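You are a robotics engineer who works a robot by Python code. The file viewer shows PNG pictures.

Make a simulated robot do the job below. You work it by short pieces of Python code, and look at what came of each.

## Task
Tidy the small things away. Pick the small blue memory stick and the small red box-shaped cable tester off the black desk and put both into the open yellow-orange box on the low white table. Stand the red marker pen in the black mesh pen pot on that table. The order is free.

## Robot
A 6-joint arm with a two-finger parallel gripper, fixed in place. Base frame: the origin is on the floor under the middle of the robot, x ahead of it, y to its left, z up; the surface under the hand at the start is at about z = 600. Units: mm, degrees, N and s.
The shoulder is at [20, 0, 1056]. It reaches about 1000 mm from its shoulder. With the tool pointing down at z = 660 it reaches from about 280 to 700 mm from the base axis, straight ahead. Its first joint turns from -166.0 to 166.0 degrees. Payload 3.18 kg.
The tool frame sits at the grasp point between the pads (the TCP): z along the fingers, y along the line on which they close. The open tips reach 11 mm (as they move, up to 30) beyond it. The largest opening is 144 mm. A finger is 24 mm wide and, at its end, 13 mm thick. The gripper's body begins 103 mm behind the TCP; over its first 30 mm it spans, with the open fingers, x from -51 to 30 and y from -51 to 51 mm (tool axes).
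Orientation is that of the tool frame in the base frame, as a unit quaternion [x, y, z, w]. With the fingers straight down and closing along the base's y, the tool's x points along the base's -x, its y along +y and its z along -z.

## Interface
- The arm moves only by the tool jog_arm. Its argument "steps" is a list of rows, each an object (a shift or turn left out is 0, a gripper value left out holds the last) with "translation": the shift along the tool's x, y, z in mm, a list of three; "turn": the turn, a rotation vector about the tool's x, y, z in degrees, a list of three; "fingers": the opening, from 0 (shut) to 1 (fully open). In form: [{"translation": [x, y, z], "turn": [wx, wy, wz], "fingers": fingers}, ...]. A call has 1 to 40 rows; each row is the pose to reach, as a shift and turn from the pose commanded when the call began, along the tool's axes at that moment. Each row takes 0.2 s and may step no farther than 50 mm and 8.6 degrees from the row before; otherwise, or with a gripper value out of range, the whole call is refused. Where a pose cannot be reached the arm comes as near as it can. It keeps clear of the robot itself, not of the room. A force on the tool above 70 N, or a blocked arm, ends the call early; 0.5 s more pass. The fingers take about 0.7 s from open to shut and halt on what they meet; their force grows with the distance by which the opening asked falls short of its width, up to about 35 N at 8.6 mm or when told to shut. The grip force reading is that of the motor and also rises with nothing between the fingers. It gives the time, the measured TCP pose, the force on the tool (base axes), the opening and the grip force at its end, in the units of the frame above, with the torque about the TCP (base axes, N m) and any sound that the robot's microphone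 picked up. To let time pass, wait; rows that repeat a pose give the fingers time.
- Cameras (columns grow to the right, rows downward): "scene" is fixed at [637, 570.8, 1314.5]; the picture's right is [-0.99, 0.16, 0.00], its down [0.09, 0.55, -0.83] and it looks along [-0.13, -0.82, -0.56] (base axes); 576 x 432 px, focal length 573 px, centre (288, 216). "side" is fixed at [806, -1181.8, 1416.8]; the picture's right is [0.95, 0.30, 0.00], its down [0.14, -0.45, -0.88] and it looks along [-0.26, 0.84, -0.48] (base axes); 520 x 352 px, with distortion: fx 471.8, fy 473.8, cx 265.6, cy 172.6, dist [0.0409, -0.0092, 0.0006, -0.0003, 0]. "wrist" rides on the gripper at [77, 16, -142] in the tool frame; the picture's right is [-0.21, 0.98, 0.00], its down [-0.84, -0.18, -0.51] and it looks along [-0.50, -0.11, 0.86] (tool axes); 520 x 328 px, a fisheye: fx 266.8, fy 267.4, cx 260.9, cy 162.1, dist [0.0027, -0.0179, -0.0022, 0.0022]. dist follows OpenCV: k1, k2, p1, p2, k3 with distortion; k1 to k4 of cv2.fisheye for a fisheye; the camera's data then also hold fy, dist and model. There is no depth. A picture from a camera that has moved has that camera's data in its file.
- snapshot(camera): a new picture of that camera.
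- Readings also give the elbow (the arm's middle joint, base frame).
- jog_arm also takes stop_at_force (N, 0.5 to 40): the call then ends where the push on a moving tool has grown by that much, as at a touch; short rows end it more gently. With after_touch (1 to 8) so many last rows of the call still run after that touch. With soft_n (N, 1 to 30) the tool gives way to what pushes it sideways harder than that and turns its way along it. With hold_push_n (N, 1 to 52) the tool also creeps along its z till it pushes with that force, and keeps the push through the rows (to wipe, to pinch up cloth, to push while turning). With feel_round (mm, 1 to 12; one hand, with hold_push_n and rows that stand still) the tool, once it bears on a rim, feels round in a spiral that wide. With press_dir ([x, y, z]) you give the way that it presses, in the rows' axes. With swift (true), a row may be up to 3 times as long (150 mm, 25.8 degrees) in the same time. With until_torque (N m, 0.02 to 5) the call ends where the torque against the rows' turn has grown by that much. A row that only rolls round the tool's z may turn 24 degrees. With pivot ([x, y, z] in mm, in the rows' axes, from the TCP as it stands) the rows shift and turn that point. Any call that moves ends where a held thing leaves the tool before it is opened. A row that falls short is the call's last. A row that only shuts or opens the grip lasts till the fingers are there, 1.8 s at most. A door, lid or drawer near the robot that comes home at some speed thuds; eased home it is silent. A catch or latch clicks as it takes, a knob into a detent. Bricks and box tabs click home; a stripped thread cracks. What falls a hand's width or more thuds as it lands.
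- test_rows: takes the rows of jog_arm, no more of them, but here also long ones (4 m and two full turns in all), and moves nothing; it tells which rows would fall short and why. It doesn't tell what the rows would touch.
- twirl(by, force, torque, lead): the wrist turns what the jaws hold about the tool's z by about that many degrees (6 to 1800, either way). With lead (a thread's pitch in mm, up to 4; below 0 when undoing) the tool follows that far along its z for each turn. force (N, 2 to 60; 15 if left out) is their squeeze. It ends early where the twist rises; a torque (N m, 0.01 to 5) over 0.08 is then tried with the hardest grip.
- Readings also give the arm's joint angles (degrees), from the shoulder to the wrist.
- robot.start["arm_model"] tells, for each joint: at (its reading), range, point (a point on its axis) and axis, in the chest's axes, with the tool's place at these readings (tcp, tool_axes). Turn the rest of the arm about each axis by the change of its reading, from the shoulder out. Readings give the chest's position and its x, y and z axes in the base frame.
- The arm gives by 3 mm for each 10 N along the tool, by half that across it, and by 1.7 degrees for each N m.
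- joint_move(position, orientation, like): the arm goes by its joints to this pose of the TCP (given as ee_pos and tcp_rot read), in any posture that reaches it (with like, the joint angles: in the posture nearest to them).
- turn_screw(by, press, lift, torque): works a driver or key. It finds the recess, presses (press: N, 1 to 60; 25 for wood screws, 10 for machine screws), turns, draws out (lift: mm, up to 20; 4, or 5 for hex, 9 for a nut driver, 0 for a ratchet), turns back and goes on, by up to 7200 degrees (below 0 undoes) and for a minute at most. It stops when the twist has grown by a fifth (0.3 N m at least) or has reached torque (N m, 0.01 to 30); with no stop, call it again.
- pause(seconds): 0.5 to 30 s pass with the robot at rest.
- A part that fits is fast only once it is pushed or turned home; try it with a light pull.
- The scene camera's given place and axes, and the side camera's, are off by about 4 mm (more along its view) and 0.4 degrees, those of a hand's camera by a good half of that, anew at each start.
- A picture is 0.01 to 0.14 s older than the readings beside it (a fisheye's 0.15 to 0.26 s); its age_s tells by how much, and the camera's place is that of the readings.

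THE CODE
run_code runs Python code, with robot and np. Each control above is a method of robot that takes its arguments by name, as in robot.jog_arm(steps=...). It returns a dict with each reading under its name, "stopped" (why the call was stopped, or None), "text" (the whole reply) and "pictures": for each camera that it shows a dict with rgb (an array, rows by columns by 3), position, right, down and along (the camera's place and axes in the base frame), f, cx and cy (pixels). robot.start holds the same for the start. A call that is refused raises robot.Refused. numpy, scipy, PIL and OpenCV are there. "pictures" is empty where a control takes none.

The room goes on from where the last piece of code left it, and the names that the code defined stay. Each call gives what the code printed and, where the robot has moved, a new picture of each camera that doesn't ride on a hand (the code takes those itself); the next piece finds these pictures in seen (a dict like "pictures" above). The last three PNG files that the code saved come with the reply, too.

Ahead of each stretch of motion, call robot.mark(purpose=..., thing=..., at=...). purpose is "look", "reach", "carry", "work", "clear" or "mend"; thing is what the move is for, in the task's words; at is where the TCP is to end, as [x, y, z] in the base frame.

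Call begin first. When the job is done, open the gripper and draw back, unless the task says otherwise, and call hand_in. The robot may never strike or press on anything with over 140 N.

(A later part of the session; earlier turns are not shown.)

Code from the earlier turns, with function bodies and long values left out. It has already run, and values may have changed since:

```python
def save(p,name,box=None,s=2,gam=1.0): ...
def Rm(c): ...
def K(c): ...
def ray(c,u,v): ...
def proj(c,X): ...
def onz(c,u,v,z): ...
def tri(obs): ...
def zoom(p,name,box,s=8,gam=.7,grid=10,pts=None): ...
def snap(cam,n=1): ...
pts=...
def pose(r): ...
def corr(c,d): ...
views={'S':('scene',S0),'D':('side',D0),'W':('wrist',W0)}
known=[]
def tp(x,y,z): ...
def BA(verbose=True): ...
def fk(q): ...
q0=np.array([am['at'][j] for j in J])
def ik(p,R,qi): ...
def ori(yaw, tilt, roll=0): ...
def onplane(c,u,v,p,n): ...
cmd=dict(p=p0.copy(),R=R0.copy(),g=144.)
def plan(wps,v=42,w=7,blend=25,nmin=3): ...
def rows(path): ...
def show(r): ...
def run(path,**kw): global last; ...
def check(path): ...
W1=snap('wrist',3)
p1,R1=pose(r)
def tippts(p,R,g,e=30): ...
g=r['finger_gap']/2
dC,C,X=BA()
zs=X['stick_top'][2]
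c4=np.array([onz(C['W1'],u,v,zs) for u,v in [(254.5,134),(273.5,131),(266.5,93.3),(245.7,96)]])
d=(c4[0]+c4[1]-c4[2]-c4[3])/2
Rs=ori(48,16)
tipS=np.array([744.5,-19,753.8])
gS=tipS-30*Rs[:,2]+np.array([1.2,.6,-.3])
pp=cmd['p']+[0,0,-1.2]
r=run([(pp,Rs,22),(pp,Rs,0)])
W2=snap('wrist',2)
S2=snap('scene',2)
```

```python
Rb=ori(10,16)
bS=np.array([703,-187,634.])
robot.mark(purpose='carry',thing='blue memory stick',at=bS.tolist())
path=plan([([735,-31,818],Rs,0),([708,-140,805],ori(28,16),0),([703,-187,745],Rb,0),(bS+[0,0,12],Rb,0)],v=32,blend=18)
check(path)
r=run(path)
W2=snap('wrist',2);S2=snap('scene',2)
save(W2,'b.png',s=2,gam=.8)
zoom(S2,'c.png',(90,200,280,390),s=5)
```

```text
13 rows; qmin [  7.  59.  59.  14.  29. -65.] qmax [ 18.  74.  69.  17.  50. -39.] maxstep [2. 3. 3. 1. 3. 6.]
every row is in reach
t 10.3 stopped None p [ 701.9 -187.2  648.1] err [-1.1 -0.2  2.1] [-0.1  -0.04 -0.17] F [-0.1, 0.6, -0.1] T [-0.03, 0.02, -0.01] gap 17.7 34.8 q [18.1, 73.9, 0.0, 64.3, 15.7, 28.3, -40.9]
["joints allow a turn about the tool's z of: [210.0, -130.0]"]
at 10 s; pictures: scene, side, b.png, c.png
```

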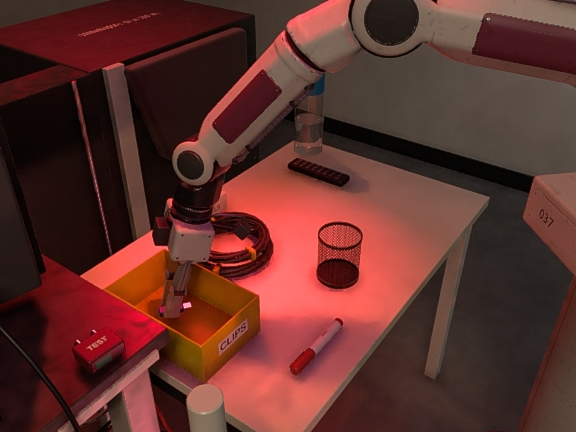

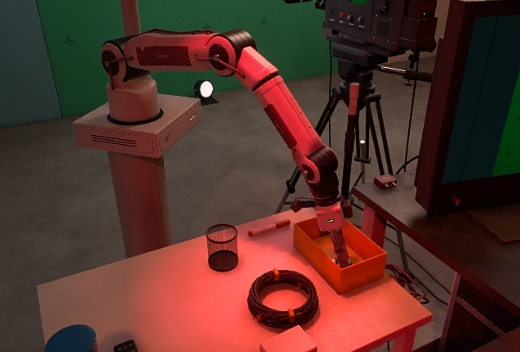

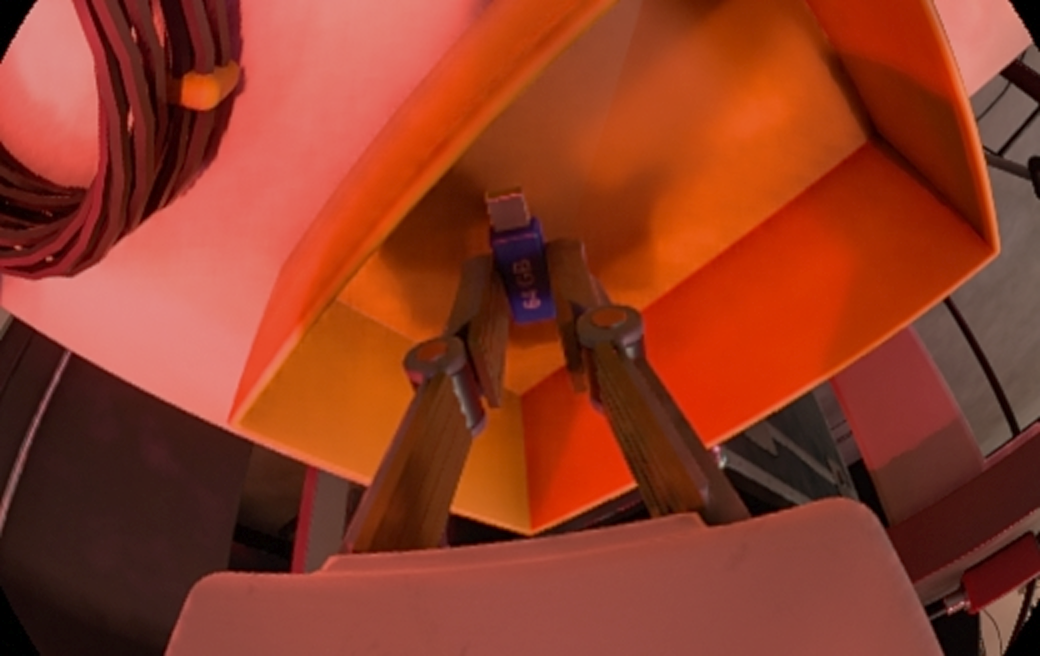

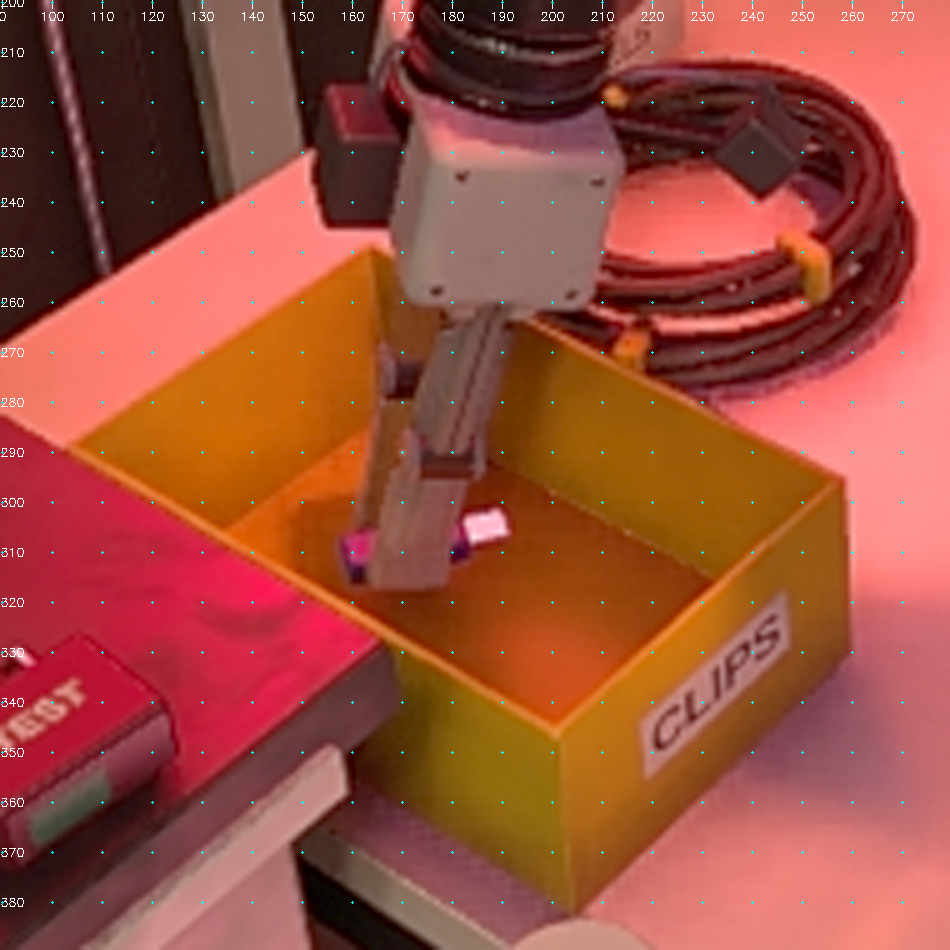

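```python
r=run([(bS+[0,0,z],Rb,0) for z in (8,5,3,1,-.5,-2)],stop_at_force=2.5)
cT=np.mean([X[k] for k in['T1','T2','T3','T4']],0);d=X['T4']+X['T3']-X['T1']-X['T2'];print(cT,np.degrees(np.arctan2(d[1],d[0])),np.linalg.norm(d)/2)
for t in (18,20,22,24):
    R=ori(-49.5,t);print(t,ik(np.r_[cT[:2],757]-30*R[:,2],R,q0)[0].round())
```

```text
t 12.1 stopped stopped in row 6: the force on the tool changed by as much as was asked; the commanded pose now lies on the row's line, as far along as the tool got p [ 703.8 -187.   636.5] err [0. 0. 0.] [0. 0. 0.] F [0.3, 0.3, 0.1] T [-0.01, 0.03, -0.01] gap 17.7 35.4 q [18.1, 75.4, 0.0, 63.1, 15.9, 28.0, -41.1]
["joints allow a turn about the tool's z of: [210.0, -130.0]", "stopped in row 6: the force on the tool changed by as much as was asked; the commanded pose now lies on the row's line, as far along as the tool got"]
[782.46909846  24.71204114 769.33322794] 40.47172529862213 49.82503286313509
18 [  -8.   72.   42.  162.  -57. -114.]
20 [  -8.   71.   45.  159.  -55. -112.]
22 [  -9.   70.   47.  156.  -53. -109.]
24 [ -10.   69.   50.  153.  -51. -106.]
at 12 s; pictures: scene, side
```

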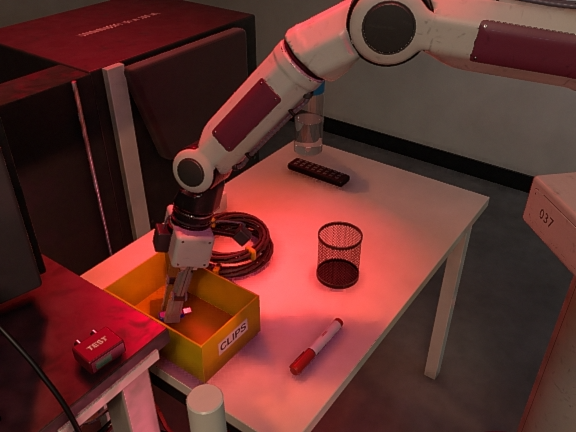

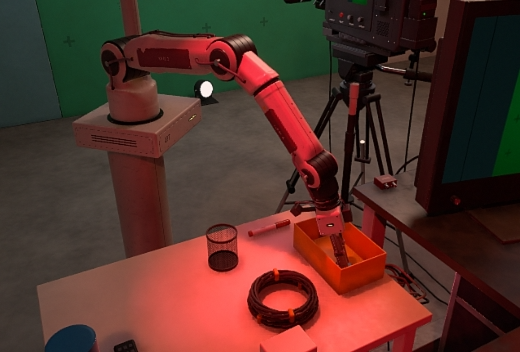

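```python
cmd['R']=Rb
robot.mark(purpose='clear',thing='blue memory stick',at=[700,-180,740])
r=run([(cmd['p'],Rb,34)])
Sc=np.array([(0,327),(20,349),(40,373),(60,401),(78,430)],float)
Sc=np.stack([np.interp(np.linspace(0,4,100),range(5),Sc[:,i]) for i in(0,1)],1)
for uv in [(255,268),(280,235),(298,208),(306,185)]:
    o=min((tri([(C['W1'],*uv),(C['S'],*s)]) for s in Sc),key=lambda t:np.abs(t[1]).sum());print(o,(o[0]-cT)@np.array([.76,.65,0]))
Rt=ori(-49.5,24)
tipT=np.r_[cT[:2]+2*np.array([.65,-.76]),756.5]
gT=tipT-30*Rt[:,2];preT=gT-48*Rt[:,2]
pathT=plan([([698,-182,742],Rb,36),([712,-95,840],ori(-18,20),58),([745,15,848],ori(-44,23.5),72),(preT,Rt,72)],v=36,blend=20)
check(pathT+[(gT,Rt,72)]);print(gT,preT)
for p,R,g in pathT: print(p.round(),tippts(p,R,g+26)[:,2].min().round())
```

```text
t 12.9 stopped None p [ 703.8 -187.   636.4] err [ 0.   0.  -0.1] [-0.1  -0.04 -0.17] F [0.0, -0.2, 0.4] T [0.02, 0.01, 0.01] gap 34.3 0.2 q [18.1, 75.4, 0.0, 63.1, 15.9, 28.0, -41.1]
['mean force: [0.05, -0.48, 0.46]', "joints allow a turn about the tool's z of: [210.0, -130.0]"]
(array([865.3,  62.1, 839. ]), [[-0.2, 0.2], [0.2, 0.2]]) 87.25365843066663
(array([839.6,  82. , 802.3]), [[0.2, -0.2], [-0.2, -0.1]]) 80.65665843066668
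(array([820.7,  98.8, 769.8]), [[-0.1, 0.2], [0.2, 0.1]]) 77.21265843066669
(array([808.9, 109.2, 736.9]), [[0.0, -0.0], [-0.1, -0.0]]) 75.00465843066665
15 rows; qmin [-11.  51.  49. -27.  29. -41.] qmax [18. 74. 80. 16. 53. 75.] maxstep [ 4.  6.  7.  7.  6. 16.]
every row is in reach
[775.84446889  32.47059023 783.90636373] [763.16506158  47.31626878 827.7565457 ]
[ 703. -186.  647.] 615.0
[ 702. -185.  674.] 641.0
[ 700. -183.  709.] 677.0
[ 699. -177.  742.] 710.0
[ 702. -158.  768.] 736.0
[ 705. -137.  793.] 760.0
[ 709. -116.  817.] 784.0
[713. -92. 836.] 803.0
[721. -65. 842.] 810.0
[730. -36. 844.] 812.0
[739.  -7. 846.] 814.0
[750.  22. 841.] 809.0
[760.  41. 832.] 799.0
[763.  47. 828.] 795.0
at 13 s; pictures: scene, side
```

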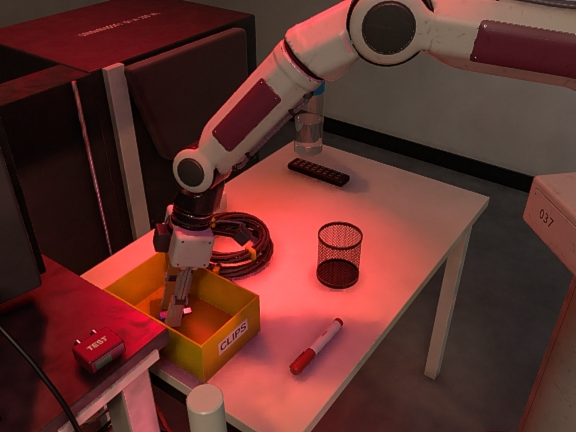

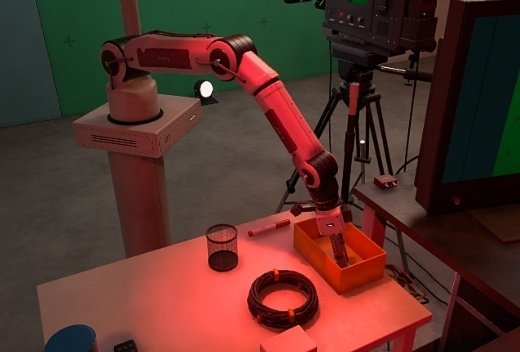

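```python
robot.mark(purpose='reach',thing='red cable tester',at=gT.tolist())
pathT=plan([([698,-182,742],Rb,34),([712,-95,840],ori(-18,20),56),([745,15,848],ori(-44,23.5),69),(preT,Rt,69)],v=34,blend=20)
r=run(pathT)
W3=snap('wrist',2);S3=snap('scene',2)
T=np.r_[[X[k] for k in['T1','T2','T3','T4','deskcorner']],tippts(gT,Rt,69)]
save(W3,'a.png',s=2,gam=.7)
zoom(W3,'b.png',(170,50,360,200),s=6,pts=proj(corr(W3,dC['wrist']),T))
zoom(S3,'c.png',(30,230,230,400),s=5)
```

```text
t 16.5 stopped None p [760.6  46.6 827. ] err [-2.6 -0.7 -0.8] [-0.2  -0.21 -0.11] F [0.0, 0.1, 0.6] T [-0.01, -0.01, -0.06] gap 67.3 0.0 q [-10.9, 63.4, 0.0, 55.2, -26.8, 52.0, 75.4]
["joints allow a turn about the tool's z of: [90.0, -240.0]"]
at 16 s; pictures: scene, side, a.png, b.png, c.png
```

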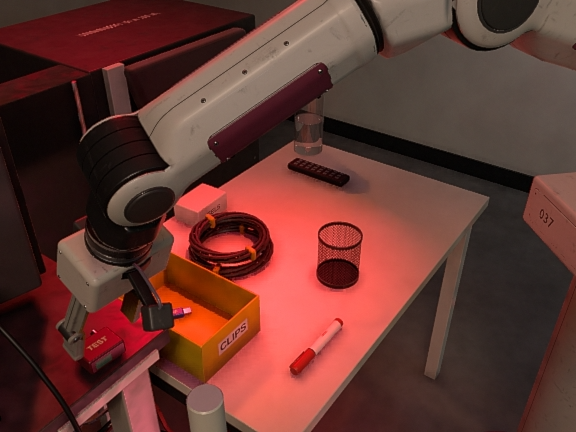

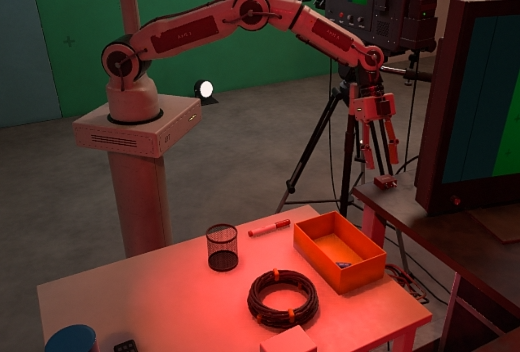

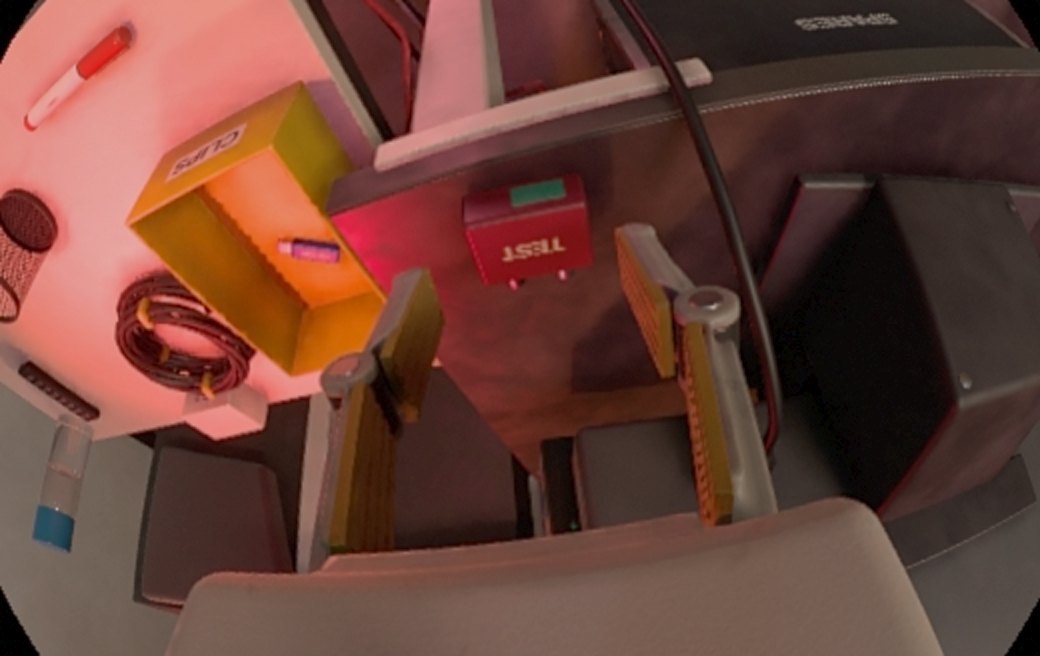

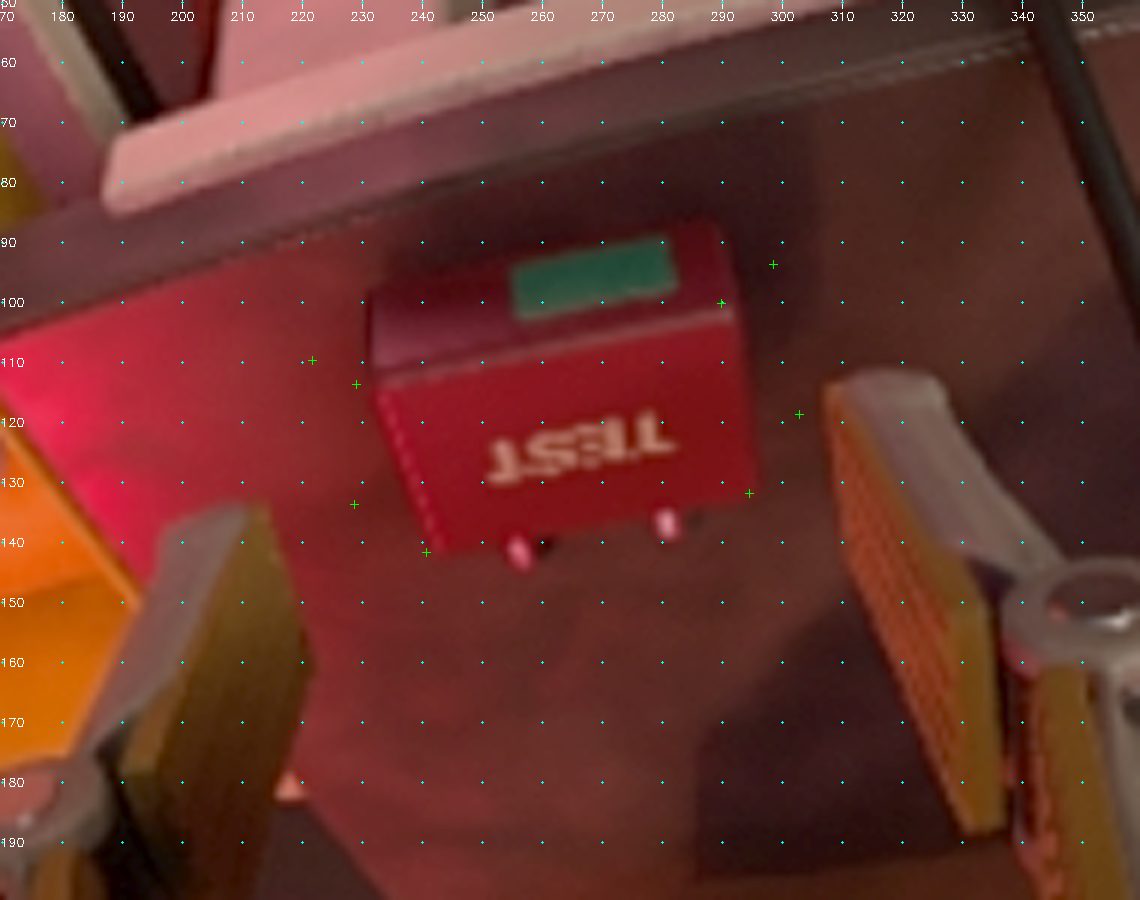

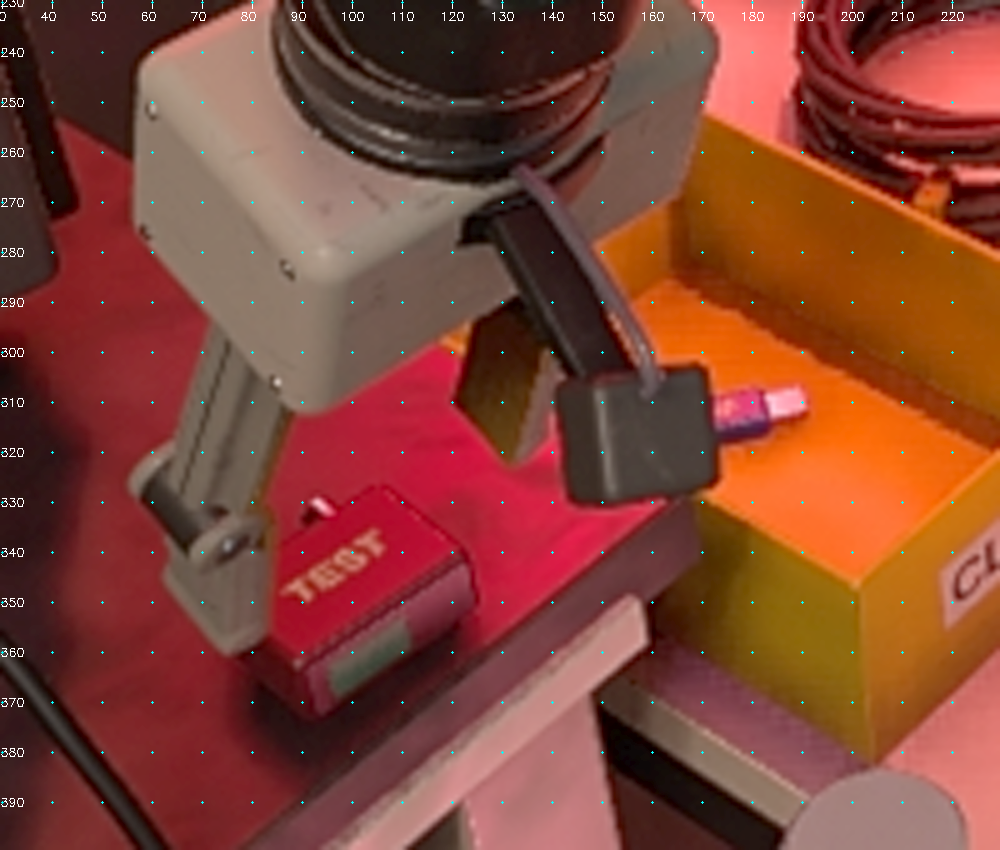

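```python
c=corr(W3,dC['wrist'])
t4=np.array([onz(c,u,v,769.4) for u,v in [(231.5,113.7),(292.3,101),(296.5,132),(242.3,142)]]);print(t4.round(1),t4.mean(0)-cT)
p3,R3=pose(r)
rel=R3.T@(t4.mean(0)-p3);print('in tool',rel,'planned',Rt.T@(cT-preT))
dy=float(np.clip(rel[1],-5,5))
gT2=gT+Rt[:,1]*dy+[0,0,.5]
r=run(plan([(gT2-20*Rt[:,2],Rt,69),(gT2,Rt,69)],v=16,blend=5),stop_at_force=5)
W4=snap('wrist',2);S4=snap('scene',2)
zoom(W4,'b.png',(170,50,400,220),s=5)
zoom(S4,'c.png',(30,260,200,410),s=5)
```

```text
[[753.4  23.3 769.4]
 [791.3  55.8 769.4]
 [815.8  26.7 769.4]
 [777.1  -5.1 769.4]] [1.95474746 0.46467522 0.06677206]
in tool [-5.2477952   4.23391124 65.56544332] planned [-3.39256221e+00 -1.36672182e-03  6.54627491e+01]
t 18.9 stopped None p [776.2  36.4 784.2] err [-2.9  1.2 -0.2] [-0.15 -0.09 -0.07] F [0.3, -0.4, -0.5] T [-0.02, -0.03, 0.02] gap 67.3 0.0 q [-9.7, 70.0, 0.0, 48.7, -26.6, 51.4, 74.2]
["joints allow a turn about the tool's z of: [90.0, -240.0]"]
at 19 s; pictures: scene, side, b.png, c.png
```

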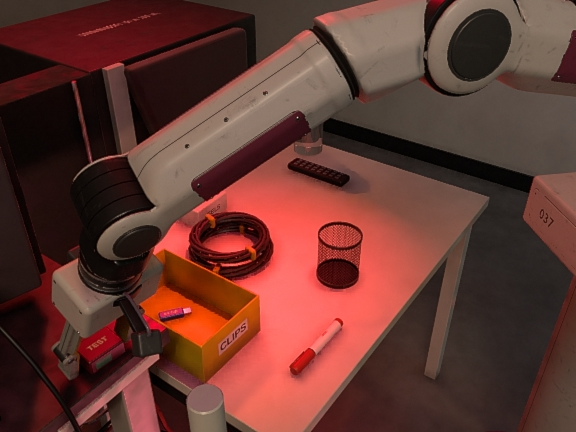

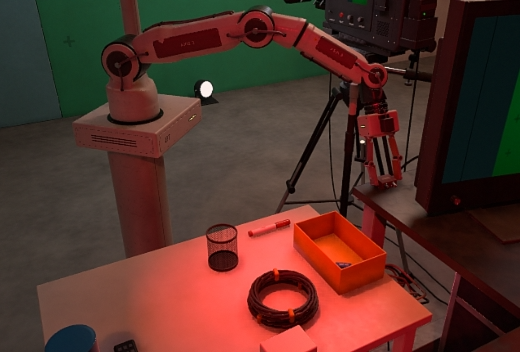

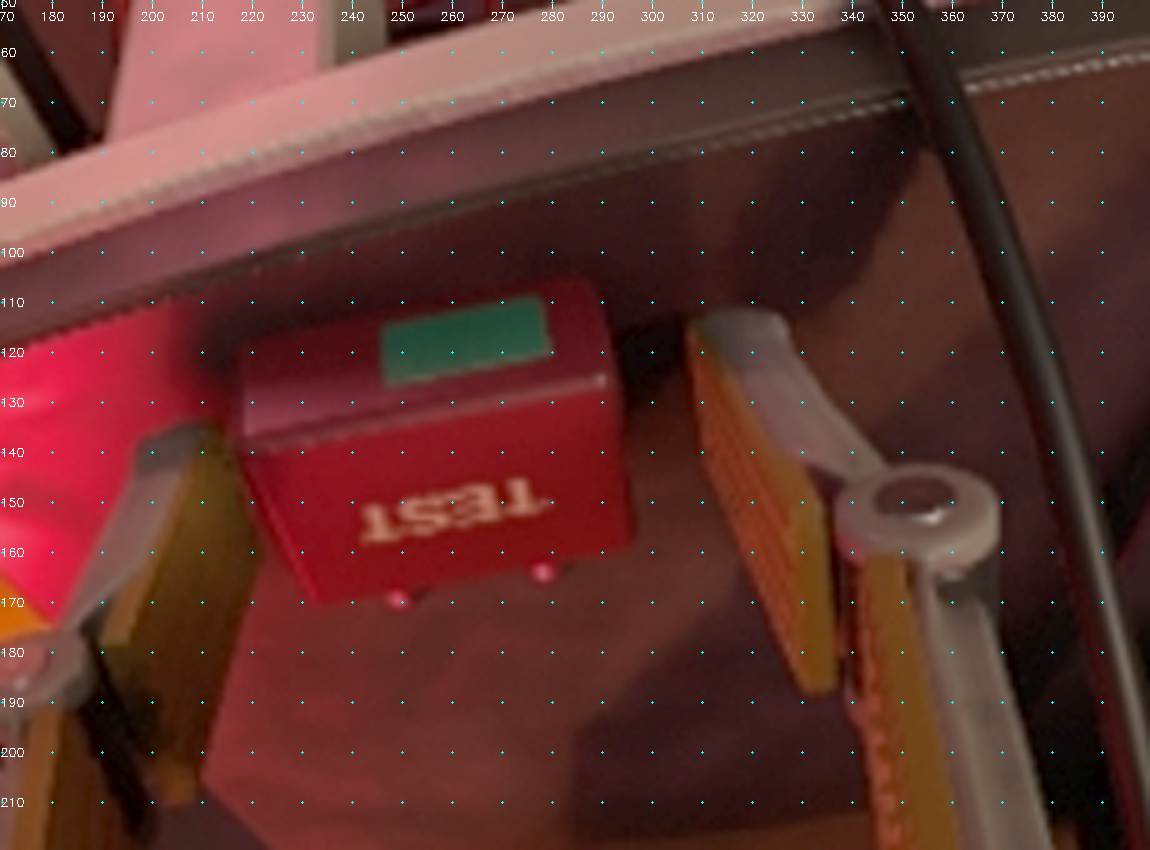

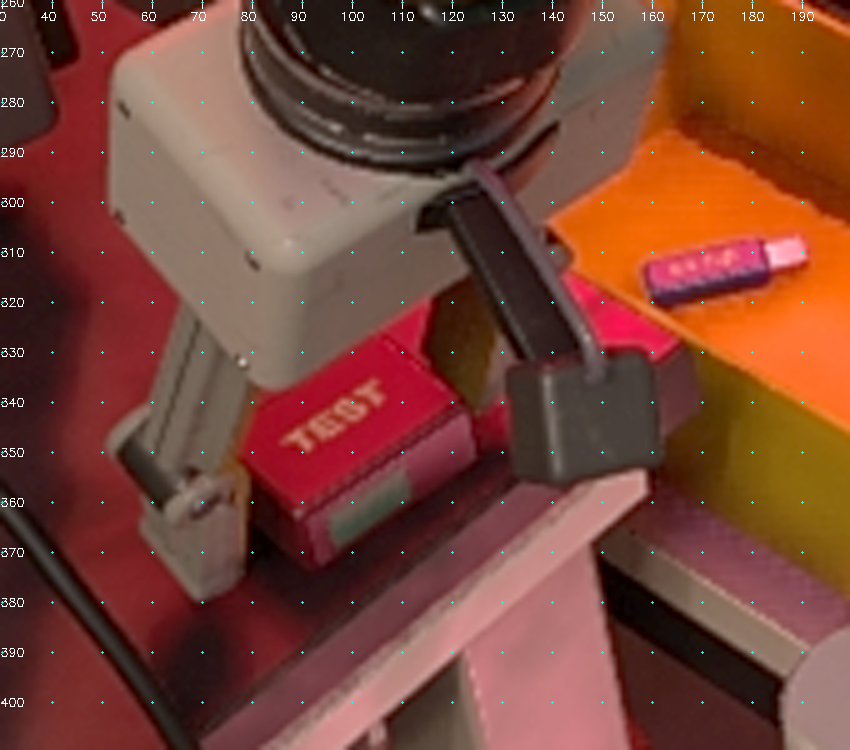

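```python
c=corr(W4,dC['wrist']);p4,R4=pose(r)
t4=np.array([onz(c,u,v,769.4) for u,v in [(217.5,139.5),(293,124.5),(296.5,158.5),(232.5,170.5)]]);rel=R4.T@(t4.mean(0)-p4);print(rel)
pp=cmd['p']+Rt[:,1]*np.clip(rel[1],-2,2)
r=run([(pp,Rt,56),(pp,Rt,0)])
W4=snap('wrist',2)
zoom(W4,'b.png',(170,50,400,220),s=4)
print('stick',onz(C['S'],171,312.5,612),onz(C['S'],191,309,609),onz(C['S'],158,315,612))
```

```text
[-6.03498396 -2.80876188 18.93133491]
t 20.4 stopped None p [776.8  33.9 783.3] err [-0.7 -0.  -1.1] [-0.11 -0.23  0.06] F [-0.3, -0.5, 0.3] T [-0.01, 0.03, 0.02] gap 51.9 34.6 q [-9.6, 69.7, 0.0, 49.3, -26.8, 51.2, 74.3]
["joints allow a turn about the tool's z of: [90.0, -240.0]"]
stick [ 708.36884725 -186.60137182  612.        ] [ 674.18216452 -193.0349934   609.        ] [ 730.42369491 -183.99684124  612.        ]
at 20 s; pictures: scene, side, b.png
```

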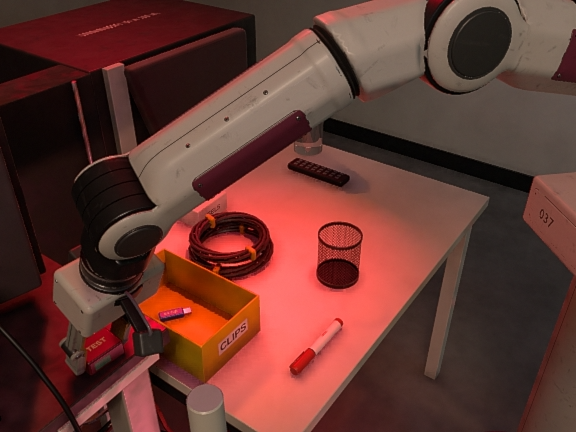

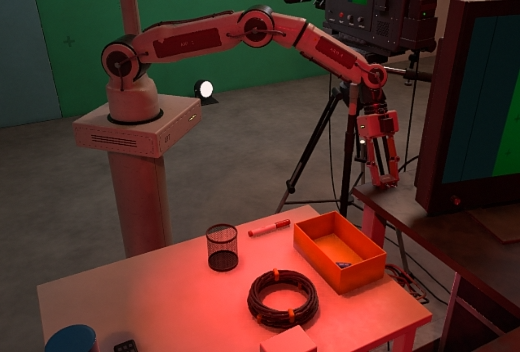

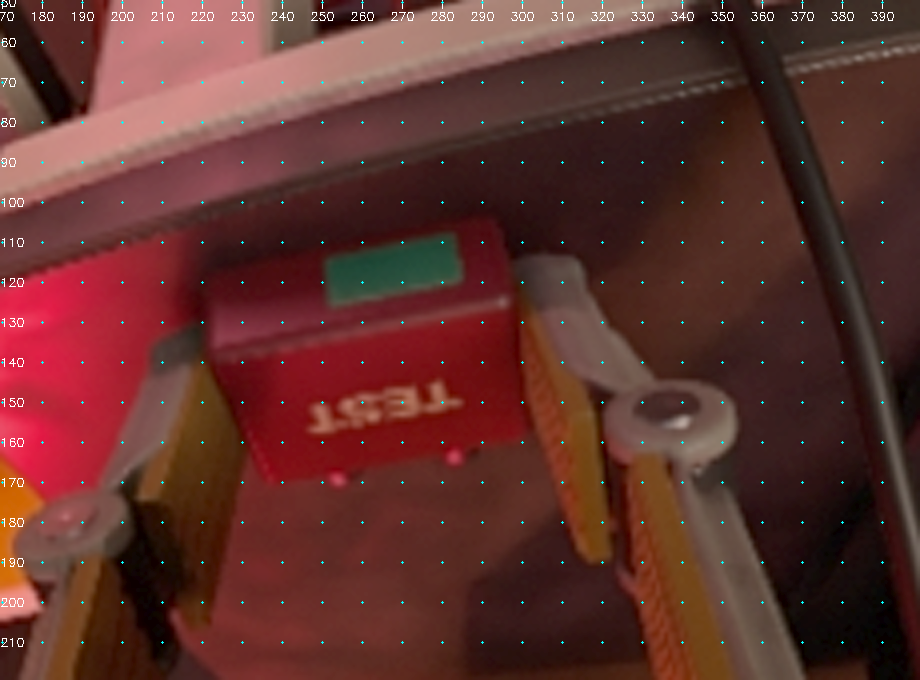

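```python
bc=np.mean([X[k] for k in['boxA(top,near,-y)','boxB(top,near,+y)','boxC(top,far,-y)','boxD']],0)
a=X['boxC(top,far,-y)']+X['boxD']-2*bc;ha=np.linalg.norm(a)/2;a[2]=0;a/=np.linalg.norm(a);b=np.array([-a[1],a[0],0]);hb=abs((X['boxD']-X['boxC(top,far,-y)'])@b)/2
print(bc,a,ha,hb)
def blk(x,y,z,n=6): return np.array(np.meshgrid(np.linspace(*x,3),np.linspace(*y,3),np.linspace(*z,n))).reshape(3,-1).T
def hand(g):
    h=np.r_[blk((-12,12),(g/2,g/2+13),(-30,30)),blk((-15,15),(g/2+4,g/2+23),(-43,-24),4),blk((-12,12),(g/2,g/2+20),(-104,-34),15)]
    return np.r_[h,h*[1,-1,1],blk((-51,30),(-51,51),(-170,-103)),blk((62,98),(0,34),(-170,-130))]
stk=np.linspace([674,-193,607],[730,-184,607],12)
res=[]
for yaw in range(-50,51,10):
    R=ori(yaw,24);best=None
    f=np.array([np.cos(np.radians(yaw)),np.sin(np.radians(yaw)),0])
    H=hand(63)@R.T
    Tt=np.array([f*u+R[:,1]*v+[0,0,-25] for u in(-6,13,33,45) for v in(-26,-12,0,12,26) if not(u==45 and abs(v)>20)])
    H=np.r_[H,Tt]
    for ua in range(-80,1,2):
        for ub in range(-30,31,2):
            p=bc+ua*a+ub*b;p[2]=636;Wd=H+p;Wd=Wd[Wd[:,2]<686]
            cw=min((ha-2-np.abs((Wd-bc)@a)).min(),(hb-2-np.abs((Wd-bc)@b)).min())
            cs=np.linalg.norm(Wd[:,None]-stk,axis=2).min()-9
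            if best is None or min(cw,cs)>best[0]: best=(round(min(cw,cs),1),round(cw,1),round(cs,1),ua,ub,p.round(1))
    print(yaw,best)
```

```text
[ 686.33501091 -161.78965002  676.87975454] [ 0.71018046 -0.70401968  0.        ] 108.35438536029461 69.13727770680458
-50 (np.float64(10.5), np.float64(10.5), np.float64(11.5), -46, -2, array([ 652.3, -130.8,  636. ]))
-40 (np.float64(10.5), np.float64(10.5), np.float64(24.6), -56, 2, array([ 648. , -120.9,  636. ]))
-30 (np.float64(9.4), np.float64(9.4), np.float64(9.8), -38, 4, array([ 662.2, -132.2,  636. ]))
-20 (np.float64(9.0), np.float64(9.0), np.float64(10.7), -44, 6, array([ 659.3, -126.6,  636. ]))
-10 (np.float64(8.3), np.float64(8.3), np.float64(8.6), -40, 8, array([ 663.6, -127.9,  636. ]))
0 (np.float64(8.5), np.float64(9.2), np.float64(8.5), -36, 10, array([ 667.8, -129.3,  636. ]))
10 (np.float64(9.8), np.float64(9.8), np.float64(10.2), -34, 12, array([ 670.6, -129.3,  636. ]))
20 (np.float64(9.8), np.float64(9.8), np.float64(10.0), -34, 10, array([ 669.2, -130.8,  636. ]))
30 (np.float64(10.7), np.float64(11.6), np.float64(10.7), -34, 8, array([ 667.8, -132.2,  636. ]))
40 (np.float64(13.2), np.float64(13.2), np.float64(13.5), -34, 8, array([ 667.8, -132.2,  636. ]))
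50 (np.float64(15.7), np.float64(15.7), np.float64(16.4), -36, 4, array([ 663.6, -133.6,  636. ]))
at 20 s; pictures: none, as the robot has not moved
```

```python
potc=np.array([395.6,-253.6,603.])
FL=np.diag([-1.,-1,1])
for nm,F,qi in [('A',np.eye(3),[-4,69,82,-21,50,-24]),('B',FL,[-4,69,82,-21,50,156])]:
  for yaw in (10,25,45,65):
    f=np.array([np.cos(np.radians(yaw)),np.sin(np.radians(yaw)),0])
    Re=ori(yaw,50)@F;pe=potc-30*f+[0,0,116]-22*Re[:,2]
    Rg=ori(45,-25)@F;pg=np.array([515,-35,630.])
    sv=dict(cmd);cmd.update(p=pg,R=Rg,g=0)
    path=plan([(pg+[0,0,50],Rg,0),([450,-160,830],ori((45+yaw)/2,15)@F,0),(pe+[0,0,120],Re,0),(pe,Re,0)],v=32,w=6)
    cmd.update(sv)
    q=np.array(qi,float);Q=[]
    for p,R,g in path:q,e=ik(p,R,q);Q.append(q)
    Q=np.array(Q);print(nm,yaw,len(Q),Q[-1].round(),Q.min(0).round(),Q.max(0).round(),np.abs(np.diff(Q,axis=0)).max(0).round(),'wrist',fk(Q[-1])[2][4].round())
print('bottle',tri([(C['S'],310,67),(C['D'],71,343)]))
print('pedestal',tri([(C['S'],534,176),(C['D'],160,137)]))
```

```text
A 10 22 [  67.   56.  134.  111.   53. -193.] [  -4.   29.   82.  -21.   19. -193.] [ 67.  69. 140. 111.  53. -24.] [ 6.  5.  7. 19.  6. 22.] wrist [ 149. -297.  904.]
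A 25 21 [  68.   57.  123.   87.   50. -180.] [  -4.   31.   82.  -21.   22. -180.] [ 68.  69. 130.  87.  51. -24.] [ 7.  5.  7. 16.  7. 19.] wrist [ 168. -360.  904.]
A 45 20 [  65.   60.  107.   60.   56. -165.] [  -4.   33.   82.  -21.   24. -165.] [ 65.  69. 121.  60.  60. -24.] [ 7.  6.  7. 14.  7. 18.] wrist [ 218. -431.  904.]
A 65 21 [  61.   64.   90.   42.   67. -158.] [  -4.   34.   82.  -21.   26. -158.] [ 61.  69. 117.  42.  72. -24.] [ 6.  5.  7. 12.  7. 18.] wrist [ 290. -481.  904.]
B 10 22 [ 67.  56. 134. 112.  53. -13.] [ -4.  29.  82. -21.  19. -13.] [ 67.  69. 140. 112.  53. 156.] [ 6.  5.  7. 19.  6. 22.] wrist [ 149. -297.  904.]
B 25 21 [ 68.  57. 123.  87.  50.   0.] [ -4.  31.  82. -21.  22.   0.] [ 68.  69. 130.  87.  51. 156.] [ 7.  5.  7. 16.  7. 19.] wrist [ 168. -359.  904.]
B 45 20 [ 65.  60. 107.  60.  56.  15.] [ -4.  33.  82. -21.  24.  15.] [ 65.  69. 121.  60.  60. 156.] [ 7.  6.  7. 14.  7. 18.] wrist [ 218. -431.  904.]
B 65 21 [61. 64. 90. 42. 67. 22.] [ -4.  34.  82. -21.  26.  22.] [ 61.  69. 117.  42.  72. 156.] [ 6.  5.  7. 12.  7. 18.] wrist [ 290. -481.  904.]
bottle (array([ 352.8, -764.7,  825.3]), [[-0.2, 0.2], [-0.4, -0.3]])
pedestal (array([ 152.7, -102.7,  875.3]), [[-3.9, 3.5], [-1.7, -2.0]])
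at 20 s; pictures: none, as the robot has not moved
```

```python
print('pole base',onz(C['W'],386.5,105,25))
Rb2=ori(-46,24)
bT=bc-52*a+np.array([1,0,0]);bT[2]=636.5
robot.mark(purpose='carry',thing='red cable tester',at=bT.tolist())
path=plan([(cmd['p']+[-8,-3,40],Rt,0),(np.r_[bT[:2]+[22,22],812],Rb2,0),(bT+[0,0,115],Rb2,0),(bT+[0,0,10],Rb2,0)],v=32,blend=18)
check(path)
r=run(path)
W5=snap('wrist',2)
if not r['stopped']:
    r=run([(bT+[0,0,z],Rb2,0) for z in (6,3.5,1.5,0,-1.5,-3)],stop_at_force=2.5);cmd['R']=Rb2
S5=snap('scene',2)
save(W5,'b.png',s=2,gam=.8)
zoom(S5,'c.png',(90,200,300,390),s=5)
```

```text
pole base [647.49030662 280.43317731  25.        ]
14 rows; qmin [-10.  51.  50. -66.  17.  73.] qmax [  5.  69.  92. -26.  52. 103.] maxstep [2. 4. 8. 6. 5. 6.]
every row is in reach
t 23.7 stopped None p [ 651.2 -125.9  645.8] err [ 0.8 -0.7 -0.7] [ 0.31 -0.09 -0.26] F [0.5, -0.3, -2.0] T [-0.03, -0.03, 0.02] gap 51.9 35.2 q [5.0, 66.9, 0.0, 87.3, -65.4, 16.9, 103.1]
["joints allow a turn about the tool's z of: [70.0, -280.0]"]
t 25.1 stopped stopped in row 4: the force on the tool changed by as much as was asked; the commanded pose now lies on the row's line, as far along as the tool got p [ 651.  -125.9  638.3] err [0. 0. 0.] [0. 0. 0.] F [0.3, -0.4, -0.7] T [-0.01, 0.01, 0.01] gap 51.9 34.3 q [5.0, 67.9, 0.0, 86.7, -66.5, 16.8, 104.2]
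["joints allow a turn about the tool's z of: [70.0, -280.0]", "stopped in row 4: the force on the tool changed by as much as was asked; the commanded pose now lies on the row's line, as far along as the tool got"]
at 25 s; pictures: scene, side, b.png, c.png
```

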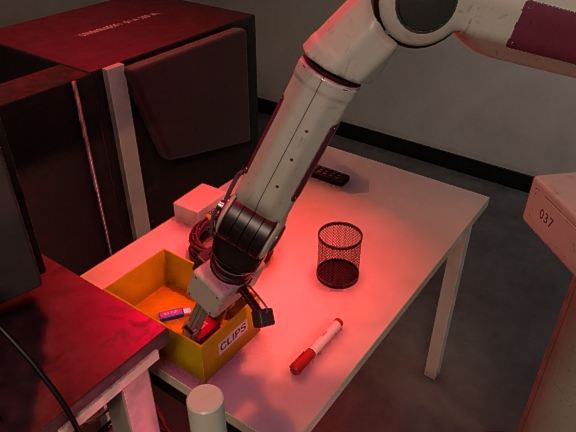

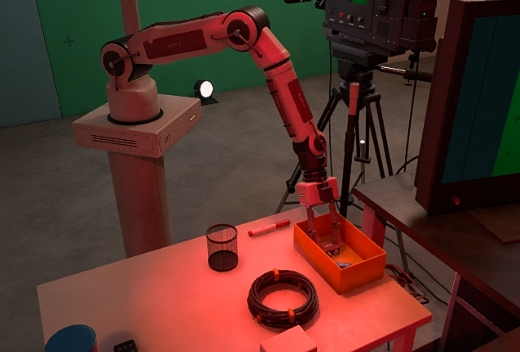

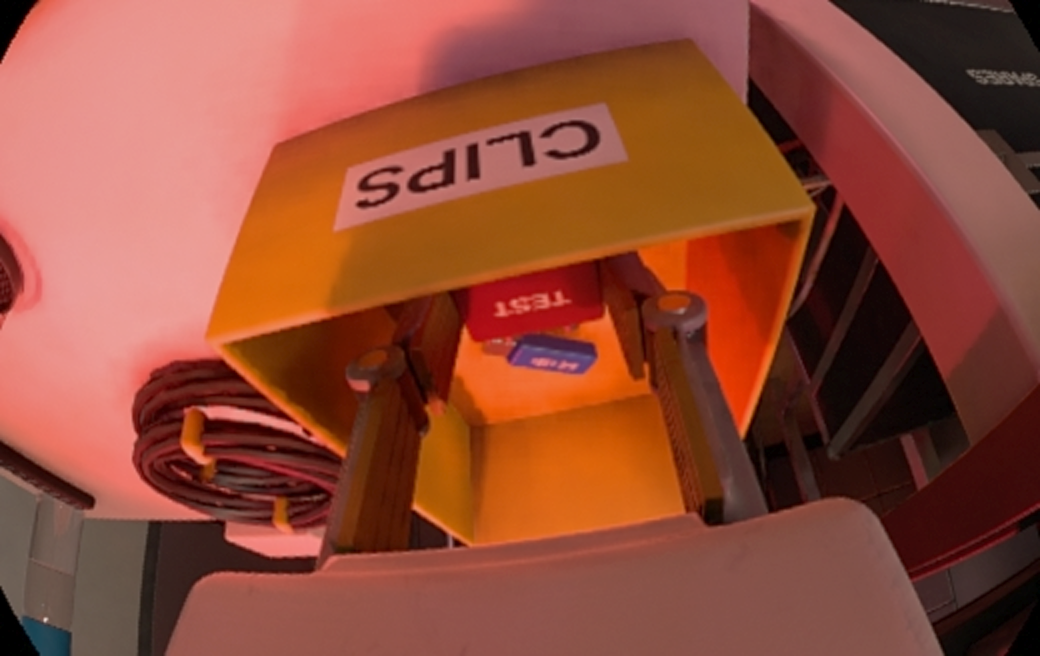

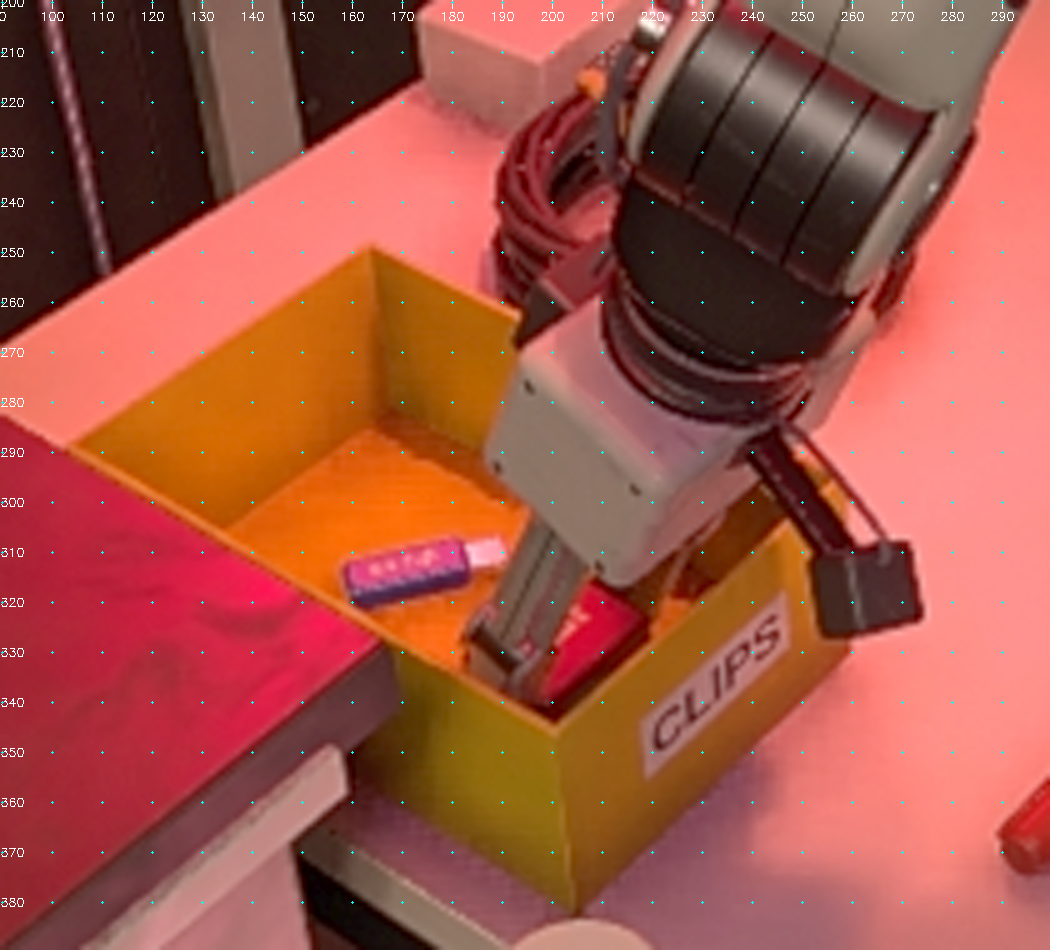

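```python
robot.mark(purpose='clear',thing='red cable tester',at=(cmd['p']-12*a+[0,0,105]).tolist())
r=run([(cmd['p'],Rb2,64)])
u=X['mk_capend']-X['mk_tail'];u[2]=0;print(np.linalg.norm(u),np.degrees(np.arctan2(u[1],u[0])));u/=np.linalg.norm(u)
TM=22
Rg=ori(-135,TM)
tipM=X['mk_capend']-22*u;tipM[2]=605.5
gM=tipM-30*Rg[:,2];preM=gM+[0,0,42]
pathM=plan([(cmd['p']-12*a+[0,0,112],Rb2,64),([560,-62,755],ori(-100,20),56),(preM+[0,0,35],Rg,48),(preM,Rg,48)],v=34,w=6.8,blend=18)
check(pathM+[(gM,Rg,48)])
for p,R,g in pathM:
    H=hand(g)@R.T+p;H2=H-bc
    dw=np.maximum(np.abs(H2@a)-ha,np.abs(H2@b)-hb);dz=np.maximum(H[:,2]-677,0)
    print(p.round(),np.hypot(dw,dz).min().round())
```

```text
t 25.8 stopped None p [ 648.9 -125.8  637.6] err [-2.1  0.1 -0.7] [ 0.28 -0.08 -0.16] F [-0.5, 0.2, -0.4] T [0.04, 0.0, 0.02] gap 63.6 0.1 q [5.0, 67.8, 0.0, 87.0, -67.0, 16.7, 104.7]
['mean force: [0.04, 0.11, -0.11]', "joints allow a turn about the tool's z of: [70.0, -280.0]"]
132.29770333563837 44.98352641986734
21 rows; qmin [ -4.  53.  85. -66.  17.  91.] qmax [  5.  69.  95. -20.  49. 155.] maxstep [1. 5. 3. 5. 3. 5.]
every row is in reach
[ 650. -125.  648.] 13.0
[ 648. -123.  673.] 17.0
[ 646. -121.  705.] 24.0
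[ 643. -118.  736.] 36.0
[ 636. -113.  750.] 47.0
[ 626. -106.  751.] 45.0
[ 616. -100.  752.] 42.0
[606. -93. 752.] 44.0
[596. -86. 753.] 44.0
[586. -79. 754.] 44.0
[576. -73. 754.] 45.0
[566. -66. 754.] 47.0
[556. -60. 751.] 47.0
[547. -55. 743.] 45.0
[538. -50. 734.] 46.0
[529. -45. 726.] 50.0
[521. -40. 717.] 58.0
[514. -37. 701.] 65.0
[513. -36. 683.] 61.0
[513. -36. 675.] 58.0
at 26 s; pictures: scene, side
```

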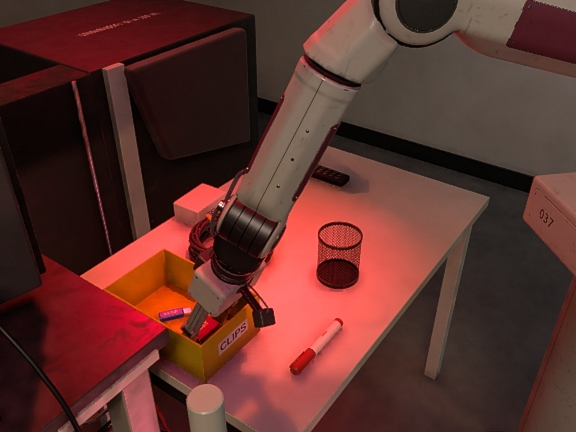

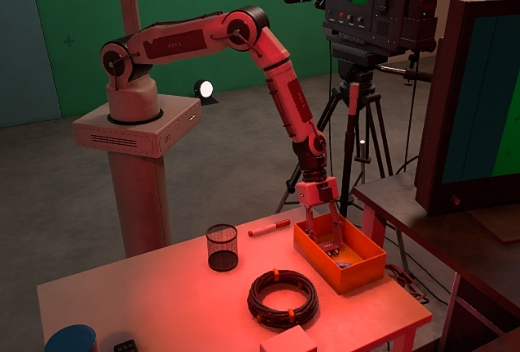

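```python
TM=24;Rg=ori(-135,TM);tipM[2]=605.8
gM=tipM-30*Rg[:,2];preM=gM+[0,0,40]
robot.mark(purpose='reach',thing='red marker pen',at=gM.tolist())
pathM=plan([(cmd['p']-12*a+[0,0,105],Rb2,64),([560,-62,745],ori(-100,22),56),(preM+[0,0,25],Rg,48),(preM,Rg,48)],v=36,w=7.5,blend=18)
r=run(pathM)
W6=snap('wrist',3);S6=snap('scene',2)
T=np.r_[[X[k] for k in['mk_tail','mk_capjoin','mk_capend','potrim','potbot']],tippts(gM,Rg,48)]
save(W6,'a.png',s=2,gam=.8)
zoom(W6,'b.png',(170,70,370,260),s=6,pts=proj(corr(W6,dC['wrist']),T),gam=1)
zoom(S6,'c.png',(130,250,380,420),s=4)
```

```text
t 29.9 stopped None p [512.3 -33.  674. ] err [-1.2  2.3  0.8] [-0.03 -0.01  0.11] F [-0.3, -0.8, 0.0] T [-0.02, 0.02, -0.01] gap 49.8 0.1 q [-4.3, 64.4, 0.0, 86.3, -20.4, 49.7, 155.2]
["joints allow a turn about the tool's z of: [10.0, -320.0]"]
at 30 s; pictures: scene, side, a.png, b.png, c.png
```

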